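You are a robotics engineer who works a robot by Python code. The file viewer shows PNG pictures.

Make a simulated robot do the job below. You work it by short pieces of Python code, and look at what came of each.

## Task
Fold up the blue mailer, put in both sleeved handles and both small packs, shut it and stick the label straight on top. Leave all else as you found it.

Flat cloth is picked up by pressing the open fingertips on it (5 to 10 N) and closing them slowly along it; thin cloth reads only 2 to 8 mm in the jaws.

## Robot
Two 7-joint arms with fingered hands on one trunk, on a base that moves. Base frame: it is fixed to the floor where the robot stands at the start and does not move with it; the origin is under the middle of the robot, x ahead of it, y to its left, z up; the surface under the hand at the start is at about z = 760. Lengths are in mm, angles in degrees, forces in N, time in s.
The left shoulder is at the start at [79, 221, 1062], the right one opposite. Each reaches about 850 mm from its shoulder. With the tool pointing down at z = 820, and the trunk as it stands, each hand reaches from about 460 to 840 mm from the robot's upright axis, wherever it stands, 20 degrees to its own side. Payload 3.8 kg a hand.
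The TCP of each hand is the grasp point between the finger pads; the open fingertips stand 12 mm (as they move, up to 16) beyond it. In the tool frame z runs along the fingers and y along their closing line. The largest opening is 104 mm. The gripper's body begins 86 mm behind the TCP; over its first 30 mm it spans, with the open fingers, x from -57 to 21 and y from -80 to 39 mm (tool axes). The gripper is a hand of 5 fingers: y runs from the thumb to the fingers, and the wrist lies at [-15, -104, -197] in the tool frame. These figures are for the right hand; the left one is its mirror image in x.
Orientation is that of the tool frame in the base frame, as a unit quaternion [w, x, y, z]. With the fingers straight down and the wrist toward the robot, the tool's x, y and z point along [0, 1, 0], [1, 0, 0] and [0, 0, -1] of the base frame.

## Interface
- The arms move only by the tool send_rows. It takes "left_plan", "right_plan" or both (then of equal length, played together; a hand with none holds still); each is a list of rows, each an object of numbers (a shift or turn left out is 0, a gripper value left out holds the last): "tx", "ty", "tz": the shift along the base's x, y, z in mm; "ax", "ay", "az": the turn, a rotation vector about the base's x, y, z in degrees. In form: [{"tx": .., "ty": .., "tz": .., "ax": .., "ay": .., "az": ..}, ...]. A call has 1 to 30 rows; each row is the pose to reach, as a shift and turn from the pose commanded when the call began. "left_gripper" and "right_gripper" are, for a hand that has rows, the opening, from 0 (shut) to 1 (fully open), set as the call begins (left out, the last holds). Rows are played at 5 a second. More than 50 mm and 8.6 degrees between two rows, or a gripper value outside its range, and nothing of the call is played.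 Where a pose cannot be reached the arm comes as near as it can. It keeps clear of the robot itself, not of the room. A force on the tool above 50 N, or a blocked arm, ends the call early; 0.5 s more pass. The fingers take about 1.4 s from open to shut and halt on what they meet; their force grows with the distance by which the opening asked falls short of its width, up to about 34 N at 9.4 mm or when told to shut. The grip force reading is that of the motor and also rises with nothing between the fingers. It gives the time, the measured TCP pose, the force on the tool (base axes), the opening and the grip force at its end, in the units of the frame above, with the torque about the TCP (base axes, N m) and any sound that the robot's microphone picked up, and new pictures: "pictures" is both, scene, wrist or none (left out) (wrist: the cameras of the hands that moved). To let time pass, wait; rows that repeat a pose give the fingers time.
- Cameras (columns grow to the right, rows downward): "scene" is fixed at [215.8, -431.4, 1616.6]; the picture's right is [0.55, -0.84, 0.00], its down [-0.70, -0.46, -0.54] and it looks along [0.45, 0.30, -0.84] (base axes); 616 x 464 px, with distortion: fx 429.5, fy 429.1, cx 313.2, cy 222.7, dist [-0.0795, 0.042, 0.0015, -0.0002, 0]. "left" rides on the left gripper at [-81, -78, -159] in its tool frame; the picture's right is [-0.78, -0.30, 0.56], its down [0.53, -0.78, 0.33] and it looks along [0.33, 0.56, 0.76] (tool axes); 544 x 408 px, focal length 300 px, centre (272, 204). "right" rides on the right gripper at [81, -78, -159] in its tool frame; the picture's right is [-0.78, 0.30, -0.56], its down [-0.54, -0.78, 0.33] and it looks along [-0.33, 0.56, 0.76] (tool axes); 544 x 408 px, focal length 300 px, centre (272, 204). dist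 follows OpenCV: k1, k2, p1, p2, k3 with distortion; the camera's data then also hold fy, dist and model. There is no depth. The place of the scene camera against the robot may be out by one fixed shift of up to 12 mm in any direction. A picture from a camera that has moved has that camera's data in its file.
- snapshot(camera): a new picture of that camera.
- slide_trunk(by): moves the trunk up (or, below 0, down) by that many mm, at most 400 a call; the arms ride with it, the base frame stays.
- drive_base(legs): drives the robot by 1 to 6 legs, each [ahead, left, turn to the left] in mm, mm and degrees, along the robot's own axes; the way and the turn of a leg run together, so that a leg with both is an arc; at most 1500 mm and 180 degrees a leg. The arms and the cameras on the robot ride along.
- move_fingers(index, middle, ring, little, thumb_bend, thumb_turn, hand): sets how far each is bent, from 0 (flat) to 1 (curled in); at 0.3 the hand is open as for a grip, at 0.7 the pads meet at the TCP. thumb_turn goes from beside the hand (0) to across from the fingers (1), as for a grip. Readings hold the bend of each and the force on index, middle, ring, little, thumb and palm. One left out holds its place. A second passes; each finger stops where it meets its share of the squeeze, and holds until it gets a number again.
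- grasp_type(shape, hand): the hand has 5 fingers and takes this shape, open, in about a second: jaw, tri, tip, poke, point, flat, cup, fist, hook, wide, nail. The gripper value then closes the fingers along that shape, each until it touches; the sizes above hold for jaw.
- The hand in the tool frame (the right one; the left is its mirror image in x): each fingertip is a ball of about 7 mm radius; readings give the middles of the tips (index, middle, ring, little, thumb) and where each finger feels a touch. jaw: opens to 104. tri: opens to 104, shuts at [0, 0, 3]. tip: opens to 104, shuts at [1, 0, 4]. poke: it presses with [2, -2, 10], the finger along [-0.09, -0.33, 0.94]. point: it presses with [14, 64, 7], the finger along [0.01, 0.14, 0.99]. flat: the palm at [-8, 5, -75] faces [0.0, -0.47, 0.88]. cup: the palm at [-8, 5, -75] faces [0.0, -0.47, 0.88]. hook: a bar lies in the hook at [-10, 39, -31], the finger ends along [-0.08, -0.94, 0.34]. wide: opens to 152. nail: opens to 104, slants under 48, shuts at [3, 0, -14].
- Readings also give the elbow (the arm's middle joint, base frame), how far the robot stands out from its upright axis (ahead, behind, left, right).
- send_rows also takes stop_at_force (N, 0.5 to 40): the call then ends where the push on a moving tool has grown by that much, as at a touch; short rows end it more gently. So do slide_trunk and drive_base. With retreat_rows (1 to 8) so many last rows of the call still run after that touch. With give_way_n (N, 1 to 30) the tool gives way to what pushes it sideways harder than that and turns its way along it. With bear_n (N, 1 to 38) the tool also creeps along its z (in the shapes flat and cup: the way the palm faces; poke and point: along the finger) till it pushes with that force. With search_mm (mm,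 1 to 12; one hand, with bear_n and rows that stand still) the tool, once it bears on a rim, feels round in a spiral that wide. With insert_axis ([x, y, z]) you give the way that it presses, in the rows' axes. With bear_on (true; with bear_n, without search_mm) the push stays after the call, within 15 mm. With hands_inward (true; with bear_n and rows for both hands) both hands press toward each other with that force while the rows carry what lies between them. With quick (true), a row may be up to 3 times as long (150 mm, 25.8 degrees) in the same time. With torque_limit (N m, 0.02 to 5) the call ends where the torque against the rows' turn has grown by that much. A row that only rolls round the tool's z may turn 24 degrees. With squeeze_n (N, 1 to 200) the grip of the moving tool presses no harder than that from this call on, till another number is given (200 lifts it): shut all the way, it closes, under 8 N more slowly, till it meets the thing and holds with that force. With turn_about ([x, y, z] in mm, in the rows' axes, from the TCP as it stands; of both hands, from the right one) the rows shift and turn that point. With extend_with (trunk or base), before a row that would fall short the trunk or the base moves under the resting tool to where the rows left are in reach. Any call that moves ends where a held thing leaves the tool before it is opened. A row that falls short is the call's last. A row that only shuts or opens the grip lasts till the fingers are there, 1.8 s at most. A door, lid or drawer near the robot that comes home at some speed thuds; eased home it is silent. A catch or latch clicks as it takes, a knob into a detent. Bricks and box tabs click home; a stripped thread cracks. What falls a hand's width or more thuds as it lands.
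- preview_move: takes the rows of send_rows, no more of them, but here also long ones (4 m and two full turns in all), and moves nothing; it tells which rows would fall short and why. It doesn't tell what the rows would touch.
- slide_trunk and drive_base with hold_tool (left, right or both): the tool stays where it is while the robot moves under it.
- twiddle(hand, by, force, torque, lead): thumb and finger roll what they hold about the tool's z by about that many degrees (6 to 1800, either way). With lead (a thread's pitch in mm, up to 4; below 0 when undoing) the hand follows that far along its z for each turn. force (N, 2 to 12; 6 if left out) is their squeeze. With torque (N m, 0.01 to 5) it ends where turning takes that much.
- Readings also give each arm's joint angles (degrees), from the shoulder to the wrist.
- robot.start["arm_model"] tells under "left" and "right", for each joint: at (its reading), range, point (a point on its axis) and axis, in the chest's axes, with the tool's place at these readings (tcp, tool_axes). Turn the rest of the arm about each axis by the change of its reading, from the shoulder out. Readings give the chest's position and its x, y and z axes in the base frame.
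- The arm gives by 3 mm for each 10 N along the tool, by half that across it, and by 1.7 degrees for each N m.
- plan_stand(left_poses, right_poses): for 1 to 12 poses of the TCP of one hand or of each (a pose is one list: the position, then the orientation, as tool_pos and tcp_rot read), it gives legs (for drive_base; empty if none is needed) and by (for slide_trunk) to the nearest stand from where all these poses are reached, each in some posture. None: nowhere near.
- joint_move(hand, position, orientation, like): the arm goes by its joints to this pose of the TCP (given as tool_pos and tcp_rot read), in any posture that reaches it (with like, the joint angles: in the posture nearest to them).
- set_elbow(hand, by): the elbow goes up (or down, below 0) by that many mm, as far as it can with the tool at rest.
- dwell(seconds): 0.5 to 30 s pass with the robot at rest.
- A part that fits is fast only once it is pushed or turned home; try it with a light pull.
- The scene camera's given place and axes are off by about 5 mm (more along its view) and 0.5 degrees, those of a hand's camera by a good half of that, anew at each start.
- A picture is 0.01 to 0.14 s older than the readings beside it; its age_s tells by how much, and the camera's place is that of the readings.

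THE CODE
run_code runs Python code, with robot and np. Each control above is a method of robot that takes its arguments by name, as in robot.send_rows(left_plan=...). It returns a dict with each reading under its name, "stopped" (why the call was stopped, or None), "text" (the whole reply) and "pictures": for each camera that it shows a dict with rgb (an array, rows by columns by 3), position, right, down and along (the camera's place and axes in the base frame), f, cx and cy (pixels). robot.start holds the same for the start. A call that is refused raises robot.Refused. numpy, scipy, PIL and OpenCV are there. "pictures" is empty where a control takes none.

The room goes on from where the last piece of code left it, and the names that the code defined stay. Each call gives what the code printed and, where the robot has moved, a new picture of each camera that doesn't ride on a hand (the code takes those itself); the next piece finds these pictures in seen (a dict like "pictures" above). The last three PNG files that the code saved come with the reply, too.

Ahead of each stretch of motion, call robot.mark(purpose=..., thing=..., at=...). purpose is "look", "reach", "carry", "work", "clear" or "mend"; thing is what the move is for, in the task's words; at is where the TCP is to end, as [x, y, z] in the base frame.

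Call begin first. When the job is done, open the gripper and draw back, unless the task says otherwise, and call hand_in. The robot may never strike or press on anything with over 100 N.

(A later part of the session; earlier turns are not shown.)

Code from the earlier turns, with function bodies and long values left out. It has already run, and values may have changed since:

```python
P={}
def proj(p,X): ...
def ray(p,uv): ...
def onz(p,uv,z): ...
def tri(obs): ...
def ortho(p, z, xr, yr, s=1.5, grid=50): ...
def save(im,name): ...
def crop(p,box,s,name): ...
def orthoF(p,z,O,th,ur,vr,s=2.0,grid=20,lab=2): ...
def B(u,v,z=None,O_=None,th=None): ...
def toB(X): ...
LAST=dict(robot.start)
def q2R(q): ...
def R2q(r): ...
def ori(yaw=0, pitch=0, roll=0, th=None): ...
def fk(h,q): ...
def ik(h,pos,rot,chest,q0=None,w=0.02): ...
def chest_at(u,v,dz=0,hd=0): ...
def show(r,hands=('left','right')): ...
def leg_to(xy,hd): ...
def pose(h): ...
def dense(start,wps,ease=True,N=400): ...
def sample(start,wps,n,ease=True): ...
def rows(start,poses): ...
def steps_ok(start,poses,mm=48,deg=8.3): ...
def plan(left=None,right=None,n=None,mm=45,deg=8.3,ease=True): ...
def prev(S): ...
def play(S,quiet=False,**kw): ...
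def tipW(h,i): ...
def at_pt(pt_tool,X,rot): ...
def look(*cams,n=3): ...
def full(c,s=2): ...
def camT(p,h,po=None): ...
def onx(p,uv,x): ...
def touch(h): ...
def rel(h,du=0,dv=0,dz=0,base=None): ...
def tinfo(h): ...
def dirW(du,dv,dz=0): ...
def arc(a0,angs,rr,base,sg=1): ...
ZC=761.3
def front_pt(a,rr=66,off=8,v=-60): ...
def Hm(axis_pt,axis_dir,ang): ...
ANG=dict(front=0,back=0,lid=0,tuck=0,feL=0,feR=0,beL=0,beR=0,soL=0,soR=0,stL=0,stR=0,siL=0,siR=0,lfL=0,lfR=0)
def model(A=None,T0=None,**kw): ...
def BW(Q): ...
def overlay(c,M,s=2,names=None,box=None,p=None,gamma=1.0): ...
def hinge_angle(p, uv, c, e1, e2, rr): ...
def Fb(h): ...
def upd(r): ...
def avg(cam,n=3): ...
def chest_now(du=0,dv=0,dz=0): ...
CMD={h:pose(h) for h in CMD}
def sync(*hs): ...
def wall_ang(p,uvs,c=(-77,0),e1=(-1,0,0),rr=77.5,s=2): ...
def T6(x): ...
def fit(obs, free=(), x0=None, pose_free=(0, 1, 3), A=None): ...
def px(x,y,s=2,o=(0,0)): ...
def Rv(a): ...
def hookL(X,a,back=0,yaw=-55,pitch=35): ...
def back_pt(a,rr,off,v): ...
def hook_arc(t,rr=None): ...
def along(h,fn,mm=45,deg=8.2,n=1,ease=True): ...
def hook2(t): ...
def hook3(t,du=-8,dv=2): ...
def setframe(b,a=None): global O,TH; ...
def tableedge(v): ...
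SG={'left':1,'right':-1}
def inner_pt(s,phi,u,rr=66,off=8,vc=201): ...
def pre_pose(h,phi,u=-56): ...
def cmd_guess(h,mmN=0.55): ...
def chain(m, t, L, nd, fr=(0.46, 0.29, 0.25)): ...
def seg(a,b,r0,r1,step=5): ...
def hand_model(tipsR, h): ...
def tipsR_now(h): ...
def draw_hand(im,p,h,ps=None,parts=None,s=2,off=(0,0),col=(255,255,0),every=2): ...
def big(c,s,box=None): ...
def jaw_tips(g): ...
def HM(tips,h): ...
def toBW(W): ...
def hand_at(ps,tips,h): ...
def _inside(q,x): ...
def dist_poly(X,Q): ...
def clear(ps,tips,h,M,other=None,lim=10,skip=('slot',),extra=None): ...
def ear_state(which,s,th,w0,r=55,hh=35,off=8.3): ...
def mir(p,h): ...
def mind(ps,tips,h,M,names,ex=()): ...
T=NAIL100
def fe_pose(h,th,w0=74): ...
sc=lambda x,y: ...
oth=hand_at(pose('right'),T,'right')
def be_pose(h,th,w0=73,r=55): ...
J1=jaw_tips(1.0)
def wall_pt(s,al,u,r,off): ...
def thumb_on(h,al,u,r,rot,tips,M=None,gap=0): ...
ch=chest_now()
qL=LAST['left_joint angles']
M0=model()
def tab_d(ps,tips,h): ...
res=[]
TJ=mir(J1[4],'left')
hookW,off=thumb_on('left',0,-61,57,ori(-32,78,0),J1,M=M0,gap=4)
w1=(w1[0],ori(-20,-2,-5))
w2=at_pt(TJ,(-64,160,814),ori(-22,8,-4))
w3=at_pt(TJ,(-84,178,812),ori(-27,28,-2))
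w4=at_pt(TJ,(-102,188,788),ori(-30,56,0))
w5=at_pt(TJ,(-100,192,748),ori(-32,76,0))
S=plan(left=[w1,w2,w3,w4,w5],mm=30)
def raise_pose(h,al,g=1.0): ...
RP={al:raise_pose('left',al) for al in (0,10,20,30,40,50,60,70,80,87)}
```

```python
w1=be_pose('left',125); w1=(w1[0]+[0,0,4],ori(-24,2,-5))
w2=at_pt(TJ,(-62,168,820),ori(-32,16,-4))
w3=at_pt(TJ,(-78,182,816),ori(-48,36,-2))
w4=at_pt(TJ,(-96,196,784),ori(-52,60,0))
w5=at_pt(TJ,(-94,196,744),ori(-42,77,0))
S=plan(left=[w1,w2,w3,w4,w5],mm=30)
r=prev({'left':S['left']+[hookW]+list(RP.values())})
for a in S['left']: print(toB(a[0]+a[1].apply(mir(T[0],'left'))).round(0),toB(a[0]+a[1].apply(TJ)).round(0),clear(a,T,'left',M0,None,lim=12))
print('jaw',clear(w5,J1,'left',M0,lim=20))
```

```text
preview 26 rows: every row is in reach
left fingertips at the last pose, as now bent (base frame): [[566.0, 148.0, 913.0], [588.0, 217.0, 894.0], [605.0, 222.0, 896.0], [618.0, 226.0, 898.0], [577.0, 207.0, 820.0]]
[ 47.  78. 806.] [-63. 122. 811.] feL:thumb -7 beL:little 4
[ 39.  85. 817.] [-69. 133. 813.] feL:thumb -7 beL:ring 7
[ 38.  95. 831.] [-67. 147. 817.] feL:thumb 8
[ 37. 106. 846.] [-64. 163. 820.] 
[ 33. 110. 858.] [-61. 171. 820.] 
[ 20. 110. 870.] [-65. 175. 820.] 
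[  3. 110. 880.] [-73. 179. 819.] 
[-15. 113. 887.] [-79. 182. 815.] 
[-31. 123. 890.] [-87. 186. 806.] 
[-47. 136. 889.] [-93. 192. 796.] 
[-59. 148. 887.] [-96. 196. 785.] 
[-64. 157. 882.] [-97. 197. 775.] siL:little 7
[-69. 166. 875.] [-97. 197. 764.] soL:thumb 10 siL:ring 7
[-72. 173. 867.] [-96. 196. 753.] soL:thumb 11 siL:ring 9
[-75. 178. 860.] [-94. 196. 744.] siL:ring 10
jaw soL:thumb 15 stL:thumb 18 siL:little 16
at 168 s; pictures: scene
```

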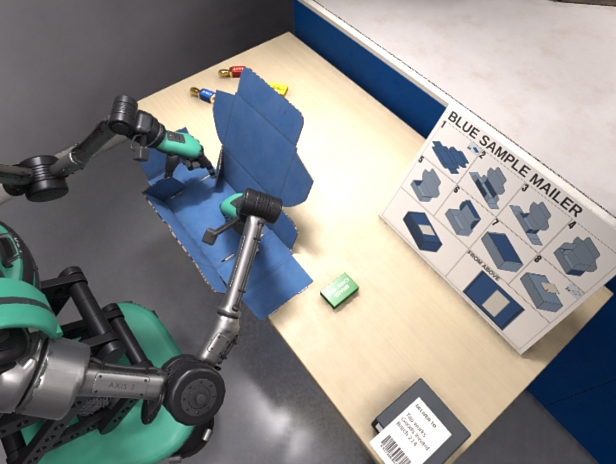

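```python
w4=at_pt(TJ,(-104,200,784),ori(-55,60,0))
w5=at_pt(TJ,(-116,198,742),ori(-45,78,0))
S=plan(left=[w1,w2,w3,w4,w5],mm=30)
r=prev(S)
if 'every row' in r['text']:
    robot.mark(purpose='reach',thing='blue mailer, left outer wall',at=[float(x) for x in hookW[0]])
    r=play(S)
    r=upd(robot.grasp_type(shape='jaw',hand='left')); show(r); tinfo('left'); print(LAST['left_fingertips'],LAST['left_joint angles'])
look('scene','left','right')
M=model()
save(overlay('scene',M,s=4,box=(80,60,340,320)),'scene.png'); save(overlay('left',M,s=2,names=('front','fe','base','be','back','so','si')),'left.png'); save(overlay('right',M,s=2),'right.png')
```

```text
preview 15 rows: every row is in reach
left fingertips at the last pose, as now bent (base frame): [[519.0, 275.0, 849.0], [499.0, 334.0, 807.0], [510.0, 349.0, 805.0], [517.0, 360.0, 806.0], [508.0, 297.0, 742.0]]
t 173.7 stopped None {}
  left box [-108.5  192.8  801.4] F(box) [ 1.1  0.3 -0.7] T [-0.06, 0.01, 0.03] w 97.5 ff [0.0, 0.1, 0.0, 0.1, 0.1, 0.0] elb [-557.4  275.3  809.8]
  right box [ 13.6 -87.5 773. ] F(box) [-2.  -1.3 26.8] T [1.55, -0.43, 0.14] w 91.4 ff [25.5, 0.0, 0.0, 0.0, 0.0, 0.0] elb [-245.1 -341.2  876.3]
  >> left joints allow a turn about the tool's z of: [110.0, -90.0]
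t 174.6 stopped None {}
  left box [-108.5  192.8  801.6] F(box) [-0.1  0.1  0.4] T [0.02, 0.02, 0.01] w 101.9 ff [0.0, 0.1, 0.0, 0.1, 0.0, 0.0] elb [-560.1  275.9  810. ]
  right box [ 13.3 -87.5 773. ] F(box) [-3.1 -1.2 25.4] T [1.58, -0.44, 0.11] w 91.4 ff [25.6, 0.0, 0.1, 0.0, 0.0, 0.0] elb [-243.5 -339.8  874.4]
    left index tip [-102.8  178.1  858.5] tool [-6.4 58.6  2.4] touch None
    left thumb tip [-115.6  199.9  742. ] tool [  0.1 -60.4   2.4] touch None
[[-6.4, 58.6, 2.4], [9.6, 53.8, 5.3], [27.4, 52.3, 1.9], [44.4, 47.4, -14.2], [0.1, -60.4, 2.4]] [-21.6, 4.2, 17.5, 116.0, 135.6, -65.0, -111.6]
at 175 s; pictures: scene, scene.png, left.png, right.png
```

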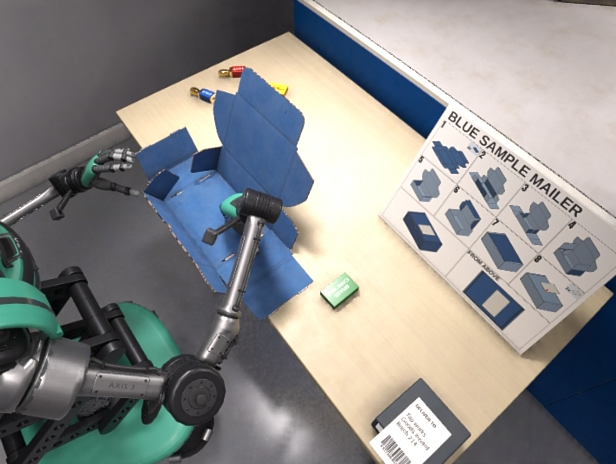

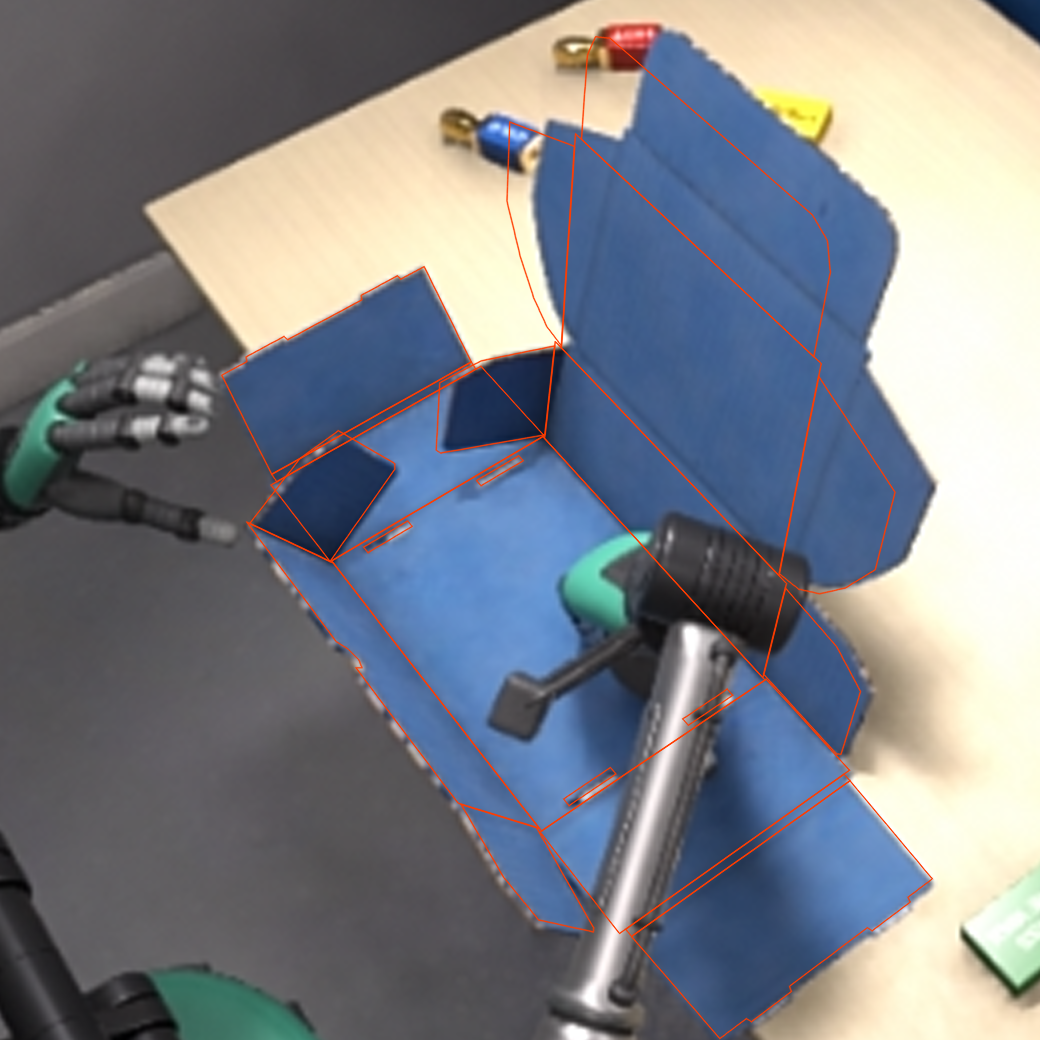

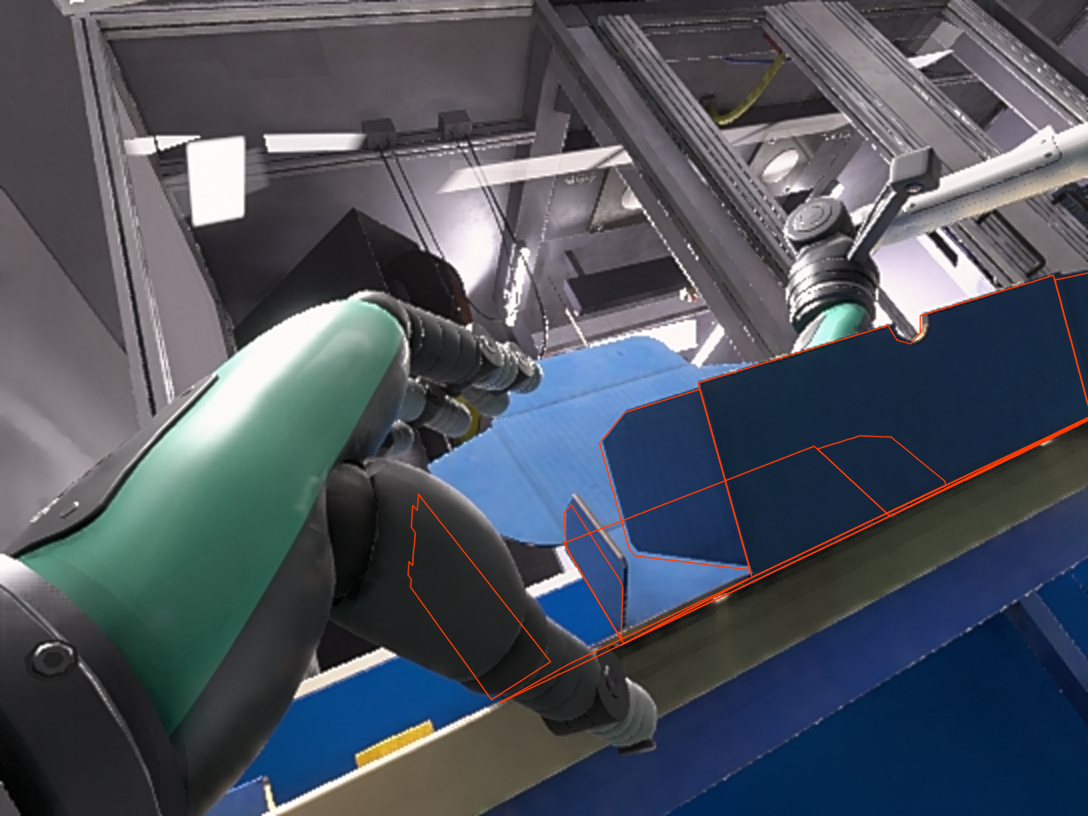

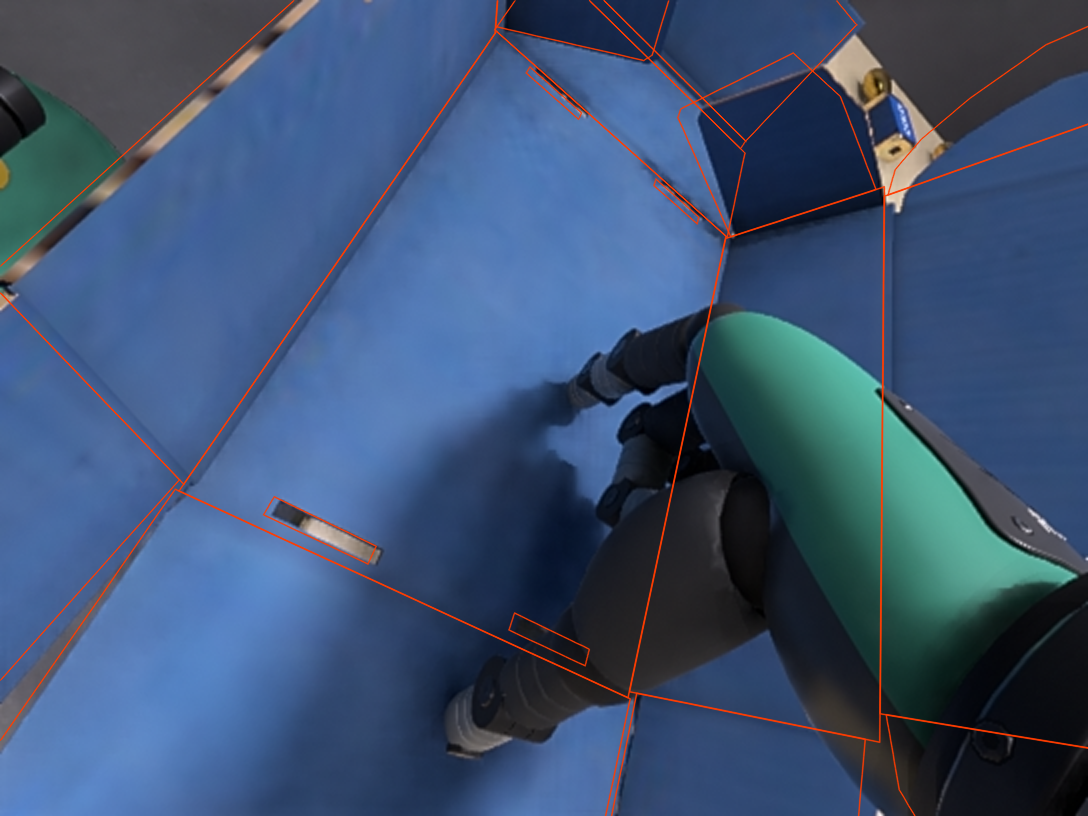

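```python
obs=[(P['scene'],'lfR',5,sc(936,486)),(P['scene'],'lfL',5,sc(548,120)),(P['scene'],'beL',2,sc(444,450)),(P['right'],'beL',2,px(698,107)),(P['right'],'beL',3,px(824,67)),(P['left'],'feL',3,px(576,495)),(P['left'],'feL',2,px(626,560)),(P['right'],'lid',3,px(903,203))]
b,a=fit(obs,free=('back','lid','beL','feL'),pose_free=())
ANG.update(a); M0=model()
Q=plan(left=[at_pt(TJ,(-84,186,736),ori(-36,78,0)),hookW]+[RP[k] for k in sorted(RP)],mm=22)
prev(Q); print(len(Q['left']))
```

```text
pose [0. 0. 0. 0. 0. 0.] {'back': np.float64(64.2), 'lid': np.float64(2.8), 'beL': np.float64(85.6), 'feL': np.float64(68.1)} res [[-0.7, -2.1], [-0.1, -1.2], [-0.4, -1.6], [-0.8, 0.5], [-2.2, -0.3], [0.1, -22.5], [-9.4, 0.1], [-7.8, 5.1]]
preview 21 rows: every row is in reach
left fingertips at the last pose, as now bent (base frame): [[559.0, 146.0, 920.0], [576.0, 141.0, 920.0], [593.0, 141.0, 923.0], [610.0, 156.0, 929.0], [577.0, 207.0, 821.0]]
21
at 177 s; pictures: scene
```

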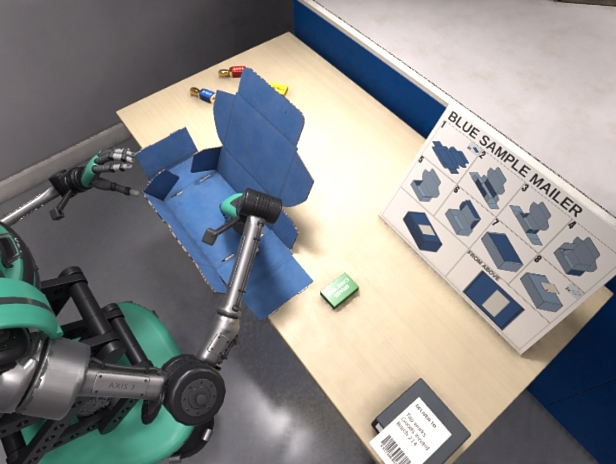

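```python
ANG.update(feL=80); M0=model()
S=plan(left=[at_pt(TJ,(-84,186,736),ori(-36,78,0)),hookW],mm=30)
robot.mark(purpose='work',thing='blue mailer, raise the left side wall',at=[float(x) for x in RP[80][0]])
Q=plan(left=[at_pt(TJ,(-84,186,736),ori(-36,78,0)),hookW]+[RP[k] for k in sorted(RP) if k<=80],mm=20)
r=play(Q); tinfo('left')
look('scene','left','right')
M=model(soL=80)
save(overlay('scene',M,s=6,box=(110,110,280,260),names=('front','fe','base','be','back','so','si')),'scene.png'); full('left'); save(overlay('right',M,s=2),'right.png')
```

```text
t 182.1 stopped None {}
  left box [-23.4 115.6 872.2] F(box) [-0.4  1.1 -1.5] T [0.09, -0.01, 0.03] w 101.5 ff [0.0, 0.0, 0.0, 0.0, 1.6, 0.0] elb [-368.4  420.7  832.7]
  right box [ 13.6 -87.3 773.1] F(box) [-1.4 -1.  24.8] T [1.54, -0.44, 0.12] w 91.7 ff [25.5, 0.1, 0.0, 0.0, 0.1, 0.1] elb [-243.1 -337.4  873.7]
  >> left joints allow a turn about the tool's z of: [130.0, -60.0]
    left index tip [-23.   84.3 922.2] tool [-6.4 58.6  2.4] touch None
    left thumb tip [-30.9 148.4 815.6] tool [ -0.2 -65.8  -1.8] touch (array([-30.5, 142.6, 818.3]), 'rel', array([ 0.3, -5.8,  2.7]))
at 183 s; pictures: scene, scene.png, left.png, right.png
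```

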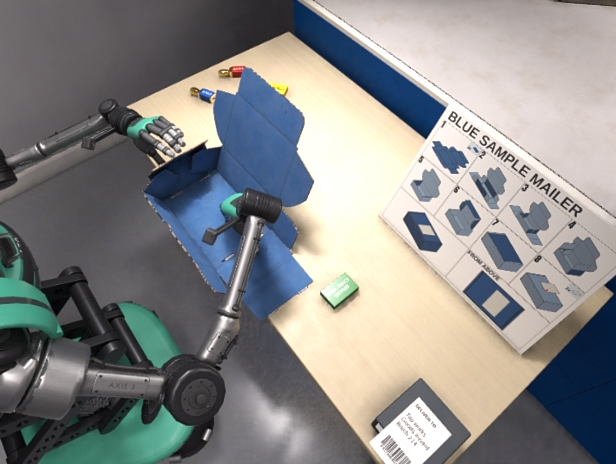

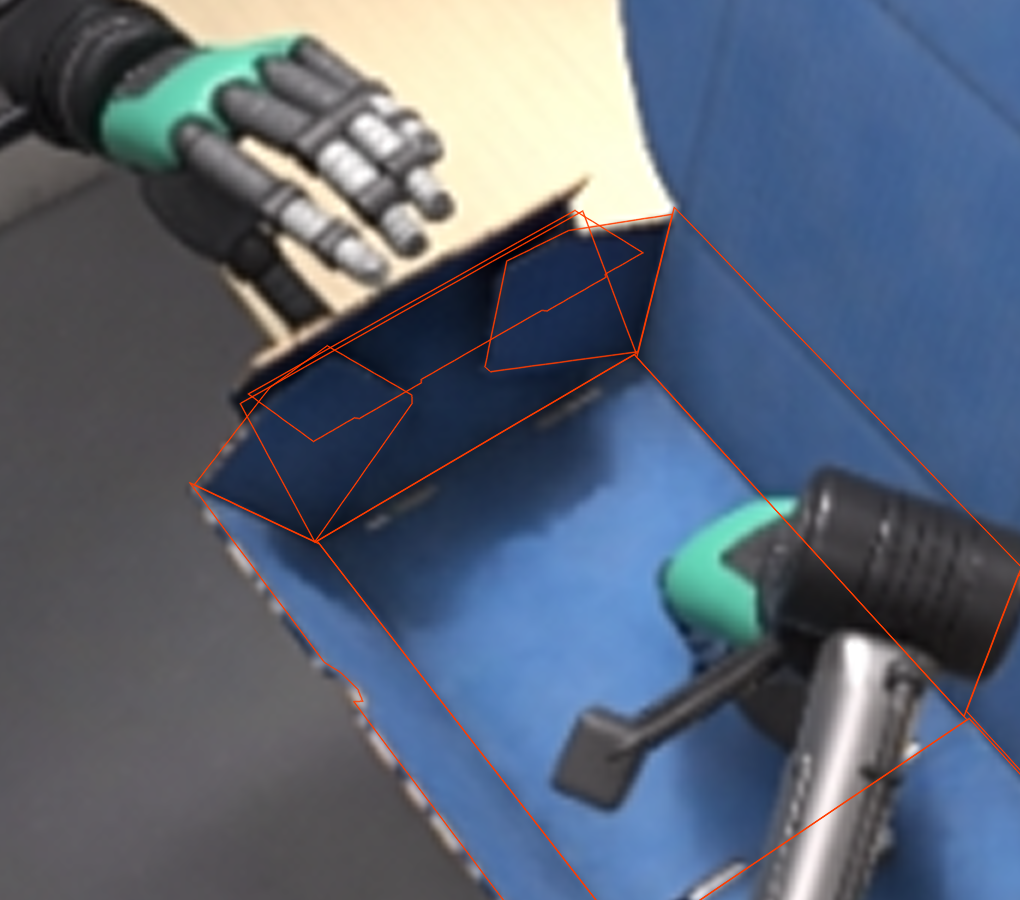

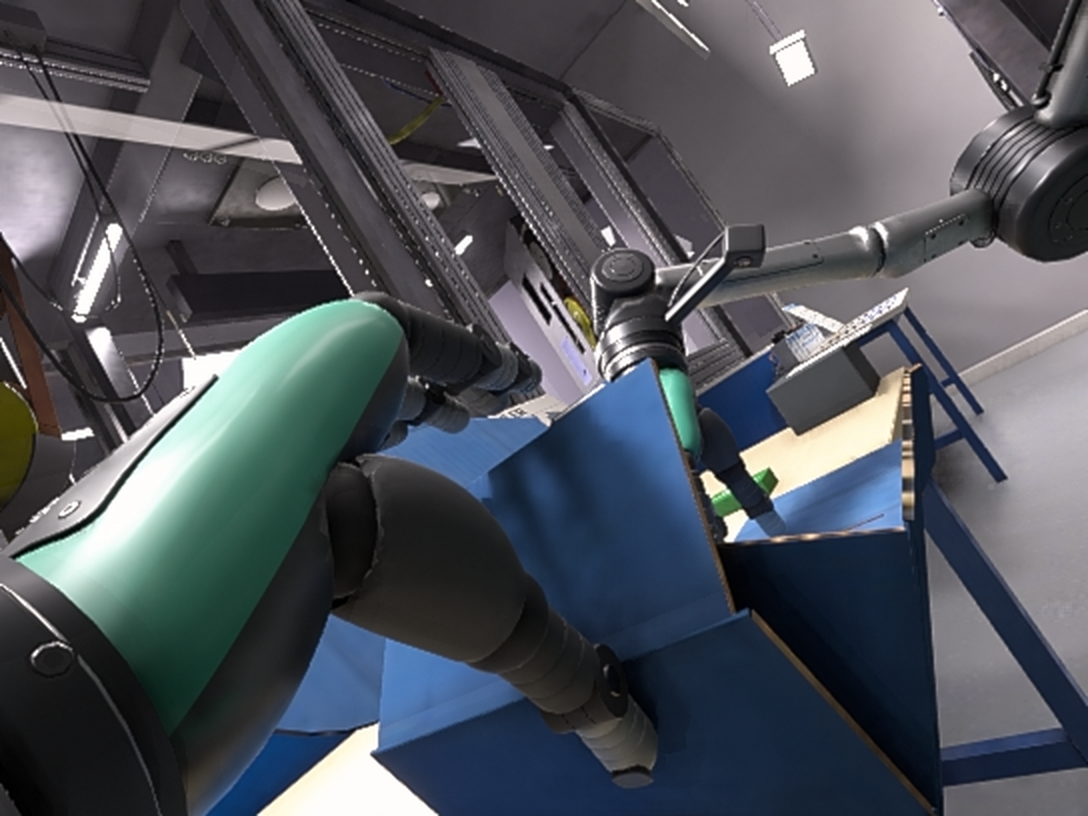

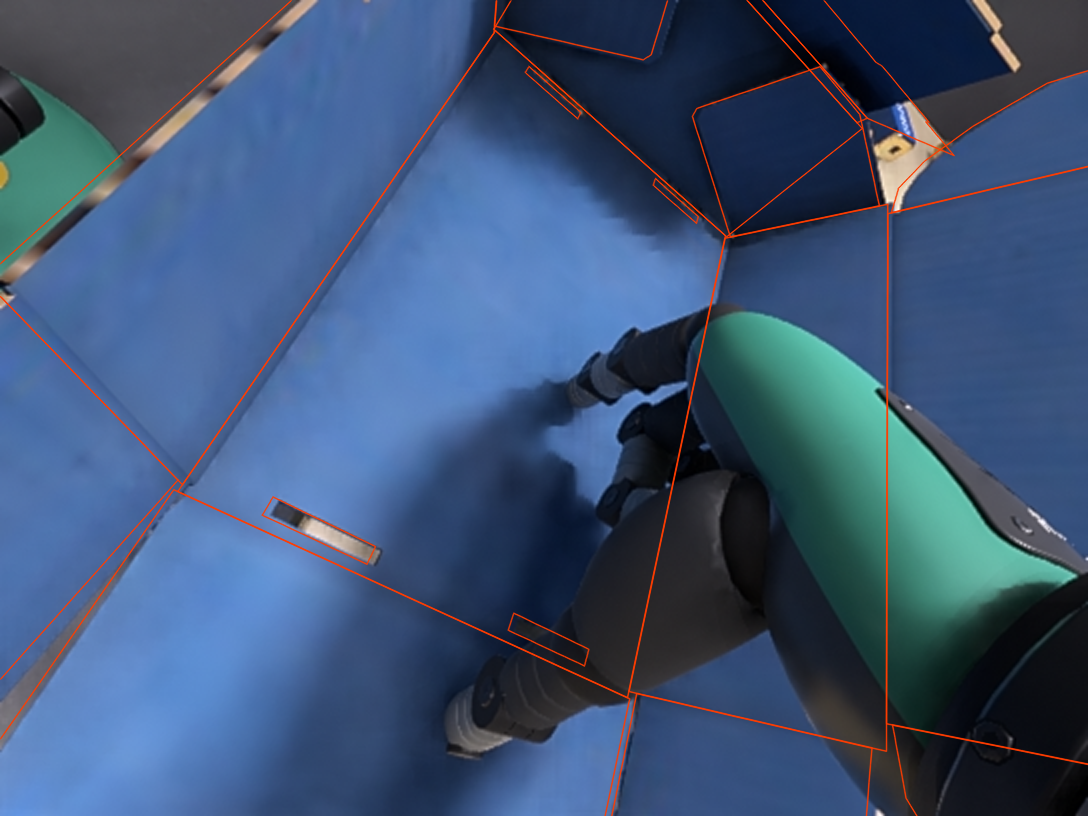

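```python
obs=[(P['right'],'siL',10,px(1019,70)),(P['left'],'soL',1,px(750,612)),(P['left'],'soL',2,px(373,752)),(P['left'],'siL',1,px(655,360)),(P['left'],'siL',0,px(735,608)),(P['scene'],'siL',10,px(590,177,6,(110,110))),(P['left'],'siL',10,px(490,469))]
A=dict(ANG);A.update(soL=72)
b,a=fit(obs,free=('soL','stL','siL'),pose_free=(),A=A)
ANG.update(a); M=model()
save(overlay('left',M,s=2,names=('front','fe','so','si','st')),'left.png')
print(LAST['left_bend'],LAST['left_fingertips'],LAST['left_joint angles'])
for n in('feL','beL','siL','stL'): print(n,(M[n]-[0,0,ZC]).round(0).tolist())
```

```text
pose [0. 0. 0. 0. 0. 0.] {'soL': np.float64(74.7), 'stL': np.float64(85.5), 'siL': np.float64(-27.6)} res [[-7.5, 8.1], [-4.4, -10.6], [2.2, -7.8], [3.2, 2.6], [-3.8, -14.0], [2.4, 2.1], [-38.2, 33.0]]
[0.3, 0.3, 0.3, 0.31, 0.0, 0.97] [[-6.4, 58.6, 2.4], [10.8, 59.3, 3.9], [27.9, 59.9, -0.1], [42.9, 55.3, -19.0], [-0.2, -65.8, -1.8]] [17.1, 37.8, -8.0, 107.6, 130.8, -58.8, -80.4]
feL [[-78.0, 118.0, 3.0], [-17.0, 130.0, 32.0], [-16.0, 131.0, 36.0], [-39.0, 131.0, 85.0], [-66.0, 126.0, 85.0], [-109.0, 118.0, 68.0]]
beL [[78.0, 118.0, 3.0], [16.0, 123.0, 33.0], [15.0, 123.0, 37.0], [38.0, 123.0, 84.0], [66.0, 122.0, 84.0], [109.0, 118.0, 67.0]]
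siL [[-74.0, 136.0, 78.0], [-71.0, 84.0, 134.0], [-54.0, 84.0, 134.0], [-53.0, 82.0, 136.0], [-27.0, 82.0, 136.0], [-26.0, 84.0, 134.0], [26.0, 84.0, 134.0], [27.0, 82.0, 136.0], [53.0, 82.0, 136.0], [54.0, 84.0, 134.0], [71.0, 84.0, 134.0], [74.0, 136.0, 78.0]]
stL [[-74.0, 141.0, 76.0], [-74.0, 136.0, 78.0], [74.0, 136.0, 78.0], [74.0, 141.0, 76.0]]
at 183 s; pictures: left.png
```

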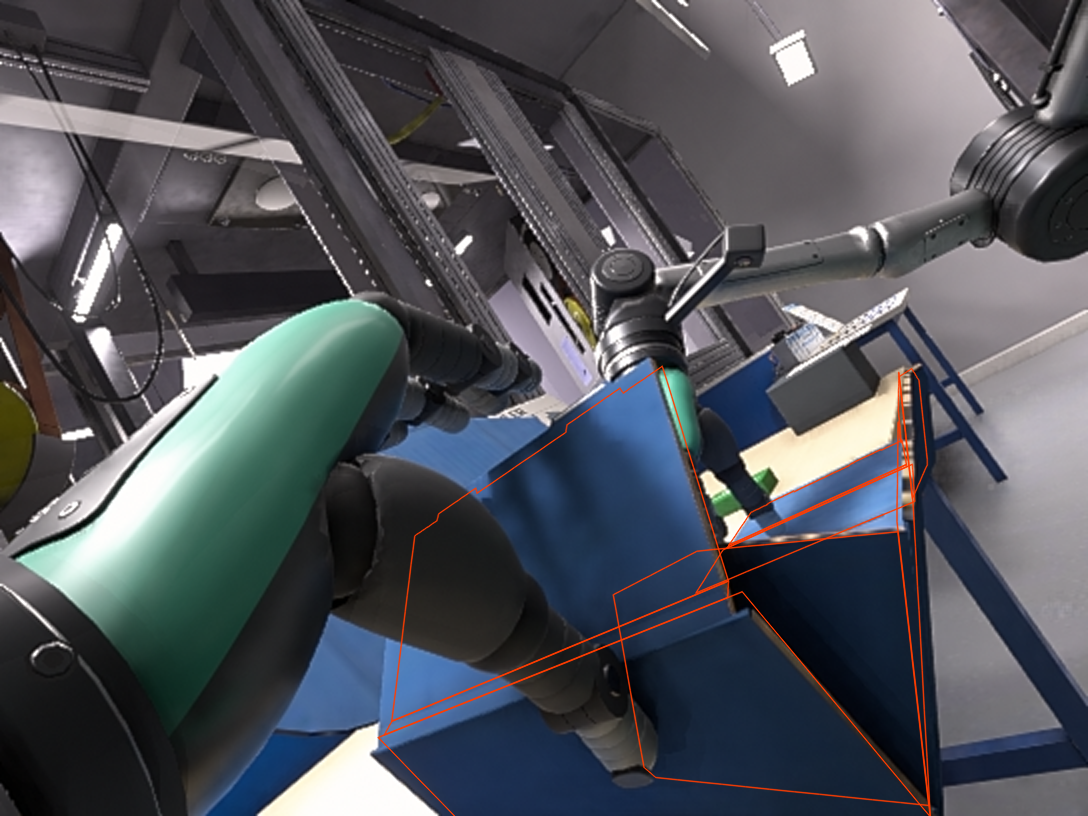

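```python
ANG.update(soL=72,stL=31,siL=31)
def side_pose(h,u,vt,ht,pitch,g,yaw=-90,roll=0):
    s=SG[h]; return at_pt(mir(jaw_tips(g)[4],h),(u,s*vt,ZC+ht),ori(s*yaw,pitch,s*roll))
g=0.6
Q=[side_pose('left',-28,139,58,60,0.75,-80),side_pose('left',-25,136,59,58,0.6,-84),side_pose('left',-22,131,60,55,g,-87),side_pose('left',-19,127,61,51,g,-89)]
Q+=[side_pose('left',-17+0.5*i,125,61,p,g) for i,p in enumerate((47,43,39,36,34))]
for a in Q: print(toB(a[0]+a[1].apply(mir(jaw_tips(g)[1],'left'))).round(0)-[0,0,761],clear(a,jaw_tips(g),'left',model(soL=87,stL=35,siL=45),oth,lim=6))
print(steps_ok(CMD['left'],Q)); r=prev({'left':Q})
if 'every row' in r['text']:
    robot.mark(purpose='work',thing='blue mailer, roll the left inner wall in',at=[float(x) for x in Q[-1][0]])
    r=play({'left':Q},left_gripper=g); tinfo('left'); print(LAST['left_bend'],LAST['left_fingertips'])
look('scene','left','right')
M=model(soL=87,stL=35,siL=45)
save(overlay('scene',M,s=6,box=(110,110,280,260),names=('front','back')),'scene.png'); full('left'); save(overlay('right',M,s=2),'right.png')
```

```text
[-10.  97. 131.] feL:thumb -3 soL:thumb 3
[-10.  95. 124.] feL:thumb -3 soL:thumb 5
[ -9.  86. 123.] feL:thumb -4 soL:thumb -0
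[ -7.  77. 120.] feL:thumb -0 soL:thumb -5
[ -6.  71. 117.] feL:thumb 1 soL:thumb -6
[ -5.  67. 113.] feL:thumb 2 soL:thumb -6
[ -5.  64. 109.] feL:thumb 3 soL:thumb -6 stL:thumb 6 siL:middle 4
[ -4.  61. 106.] feL:thumb 3 soL:thumb -6 stL:thumb 5 siL:middle 0
[ -4.  60. 103.] feL:thumb 4 soL:thumb -6 stL:thumb 5 siL:middle -2
True
preview 9 rows: every row is in reach
left fingertips at the last pose, as now bent (base frame): [[554.0, 122.0, 876.0], [570.0, 116.0, 876.0], [587.0, 112.0, 880.0], [605.0, 121.0, 893.0], [591.0, 220.0, 811.0]]
t 186.9 stopped None {}
  left box [-16.2  97.8 842.1] F(box) [-3.   4.4  0.2] T [0.18, 0.25, 0.22] w 82.6 ff [16.6, 5.1, 6.6, 0.0, 31.5, 0.0] elb [-292.3  436.5  879.3]
  right box [ 17.1 -86.  774.1] F(box) [ 0.1 -1.6 26.1] T [1.53, -0.47, 0.06] w 91.2 ff [25.8, 0.0, 0.0, 0.1, 0.1, 0.0] elb [-242.8 -340.5  875.3]
  >> left joints allow a turn about the tool's z of: [130.0, -200.0]
    left index tip [-19.6  61.7 860.8] tool [-3.8 40.4  4.6] touch (array([-22.6,  66.9, 869.5]), 'rel', array([-3.1,  5.2,  8.8]))
    left middle tip [ -6.1  63.6 860.3] tool [ 9.7 38.7  3.9] touch (array([ -4.7,  67.2, 867.6]), 'rel', array([1.4, 3.6, 7.3]))
    left ring tip [ 10.9  61.8 865.9] tool [26.6 43.4  0.2] touch (array([ 11.6,  65.8, 868. ]), 'rel', array([0.7, 3.9, 2.1]))
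    left thumb tip [-19.9 141.1 809.6] tool [ -3.2 -54.1   3. ] touch (array([-19.6, 136. , 811.1]), 'rel', array([ 0.3, -5.1,  1.5]))
[0.43, 0.46, 0.43, 0.43, 0.33, 0.97] [[-3.8, 40.4, 4.6], [9.7, 38.7, 3.9], [26.6, 43.4, 0.2], [41.0, 45.4, -13.4], [-3.2, -54.1, 3.0]]
at 187 s; pictures: scene, scene.png, left.png, right.png
```

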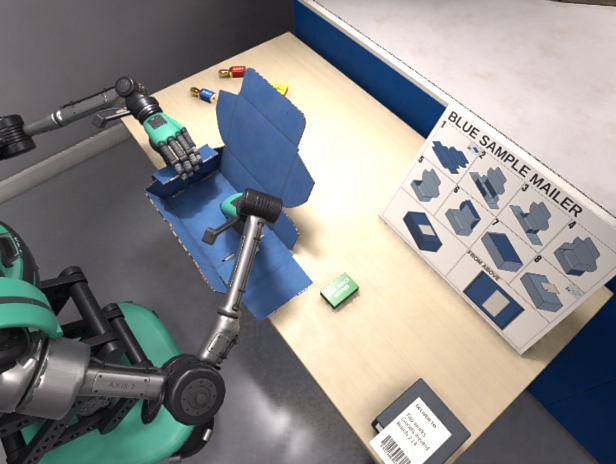

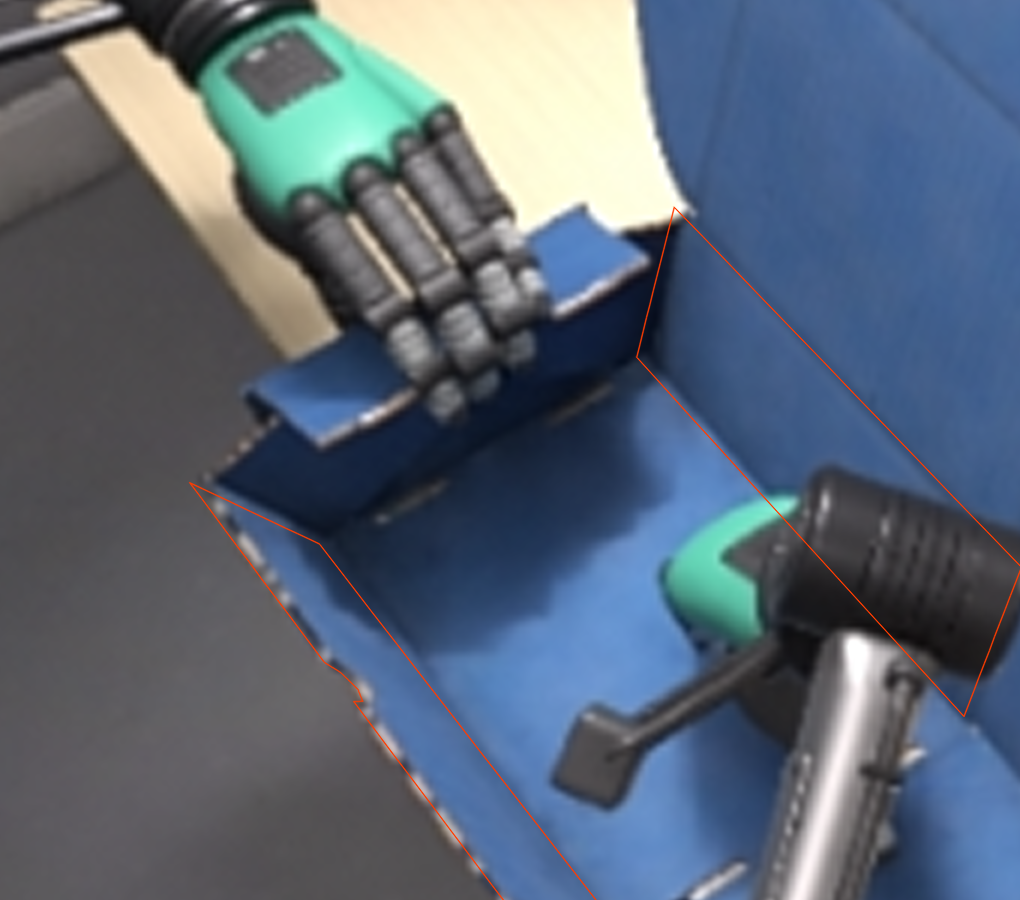

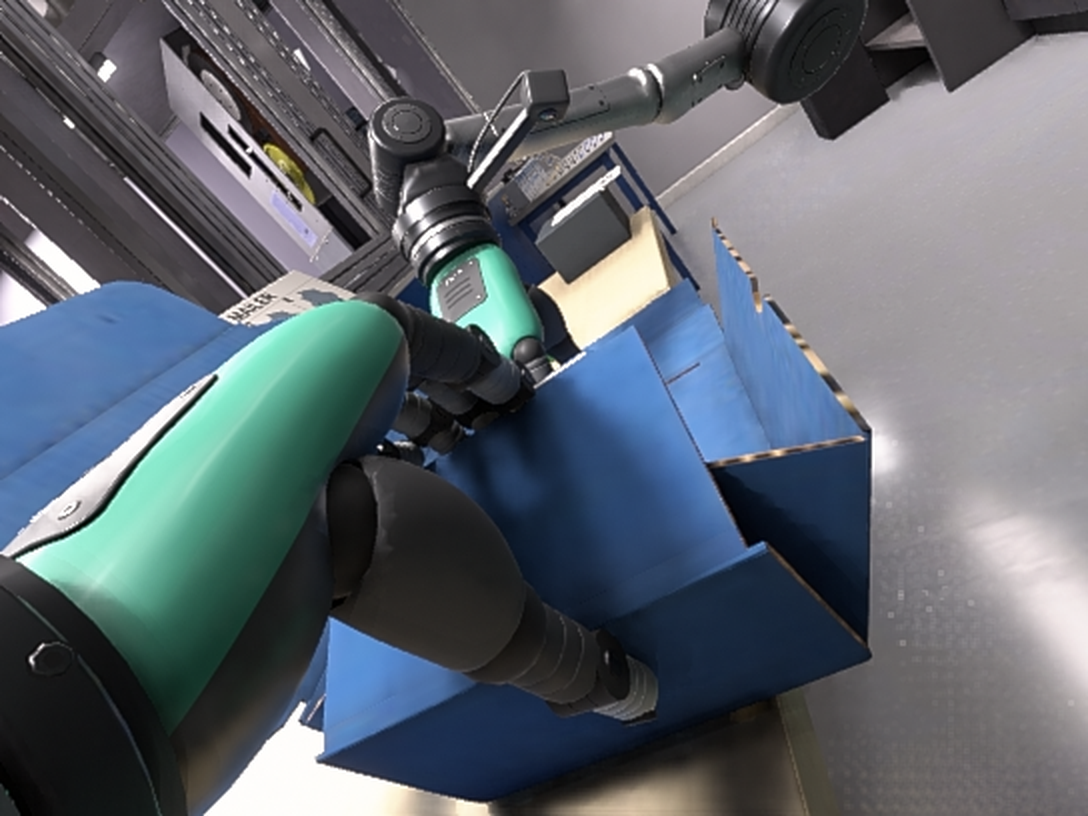

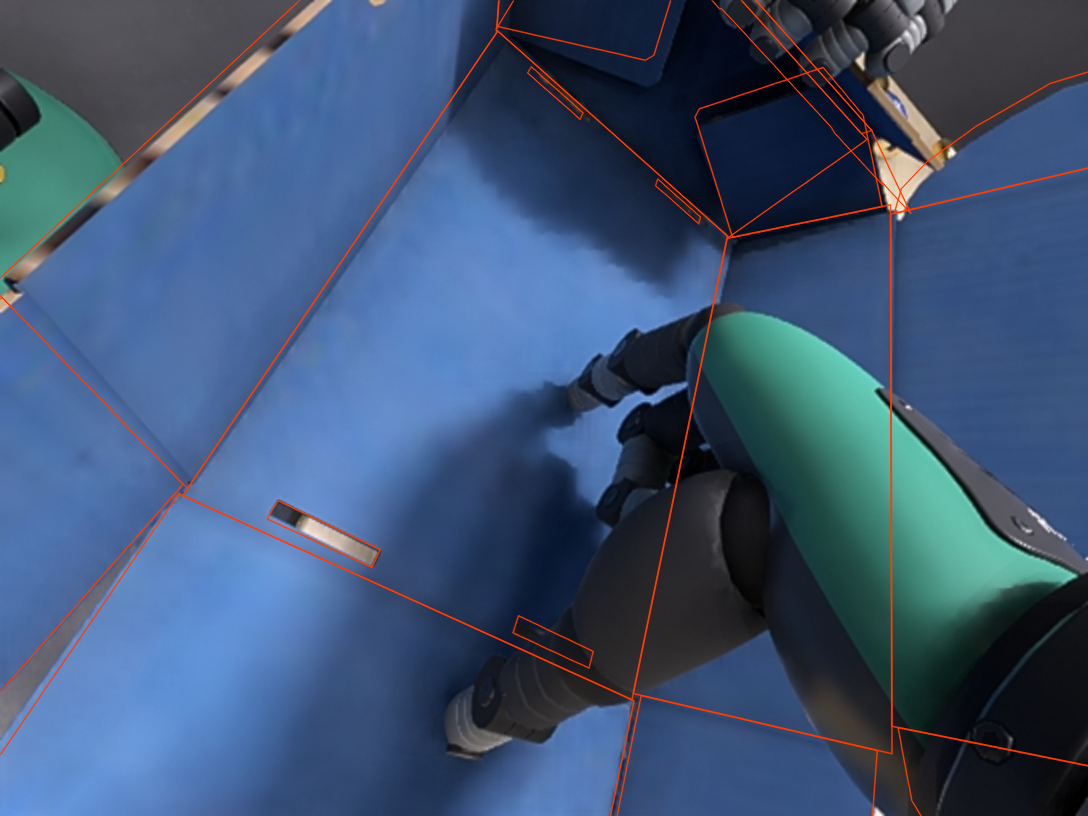

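```python
s6=lambda x,y: px(x,y,6,(110,110))
obs=[(P['right'],'slotRb',0,px(381,549)),(P['right'],'slotRb',1,px(279,502)),(P['right'],'slotRb',2,px(270,517)),(P['right'],'slotRb',3,px(373,566)),
(P['left'],'soL',1,px(764,543)),(P['left'],'soL',2,px(319,760)),(P['left'],'soL',0,px(870,655)),(P['left'],'soL',3,px(484,801)),(P['left'],'siL',1,px(634,326)),
(P['scene'],'siL',1,s6(320,446)),(P['scene'],'siL',10,s6(648,262)),(P['scene'],'soL',2,s6(583,205)),(P['left'],'front',7,px(870,431)),(P['right'],'front',1,px(10,283)),(P['right'],'back',2,px(900,216)),(P['scene'],'back',2,s6(693,212)),
(P['right'],'feL',2,px(657,84)),(P['right'],'beL',2,px(699,117)),(P['right'],'beL',3,px(820,82))]
A=dict(ANG);A.update(soL=73,stL=40,siL=40)
b,a=fit(obs,free=('soL','siL','front','back','feL','beL'),A=A)
setframe(b,a); M=model()
save(overlay('left',M,s=2,names=('front','fe','so','si','st')),'left.png'); save(overlay('right',M,s=2),'right.png'); save(overlay('scene',M,s=4,box=(80,60,340,320)),'scene.png')
for n in('feL','beL','stL'): print(n,(M[n]-[0,0,ZC]).round(0).tolist())
```

```text
pose [ 2.1 -0.7  0.  -0.9  0.   0. ] {'soL': np.float64(74.0), 'siL': np.float64(43.7), 'front': np.float64(65.4), 'back': np.float64(64.9), 'feL': np.float64(92.3), 'beL': np.float64(89.5)} res [[-0.4, 0.6], [-0.1, -1.1], [-1.0, 0.4], [-0.7, 1.0], [-0.5, -0.9], [-3.6, -0.5], [1.5, 0.5], [-1.7, 2.5], [0.1, 1.1], [-0.4, -1.4], [-0.2, -1.3], [0.1, -0.9], [-1.4, 0.9], [-1.3, 1.0], [-2.9, -2.7], [-1.7, -1.1], [-1.7, -0.8], [0.7, 1.8], [2.5, -1.2]]
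frame [563.   70.8] -17.88
feL [[-78.0, 118.0, 3.0], [-16.0, 115.0, 31.0], [-14.0, 115.0, 35.0], [-37.0, 115.0, 84.0], [-64.0, 116.0, 85.0], [-108.0, 118.0, 68.0]]
beL [[78.0, 118.0, 3.0], [16.0, 119.0, 32.0], [14.0, 119.0, 36.0], [37.0, 119.0, 84.0], [65.0, 118.0, 84.0], [108.0, 118.0, 67.0]]
stL [[-74.0, 142.0, 75.0], [-74.0, 139.0, 80.0], [74.0, 139.0, 80.0], [74.0, 142.0, 75.0]]
at 187 s; pictures: left.png, right.png, scene.png
```

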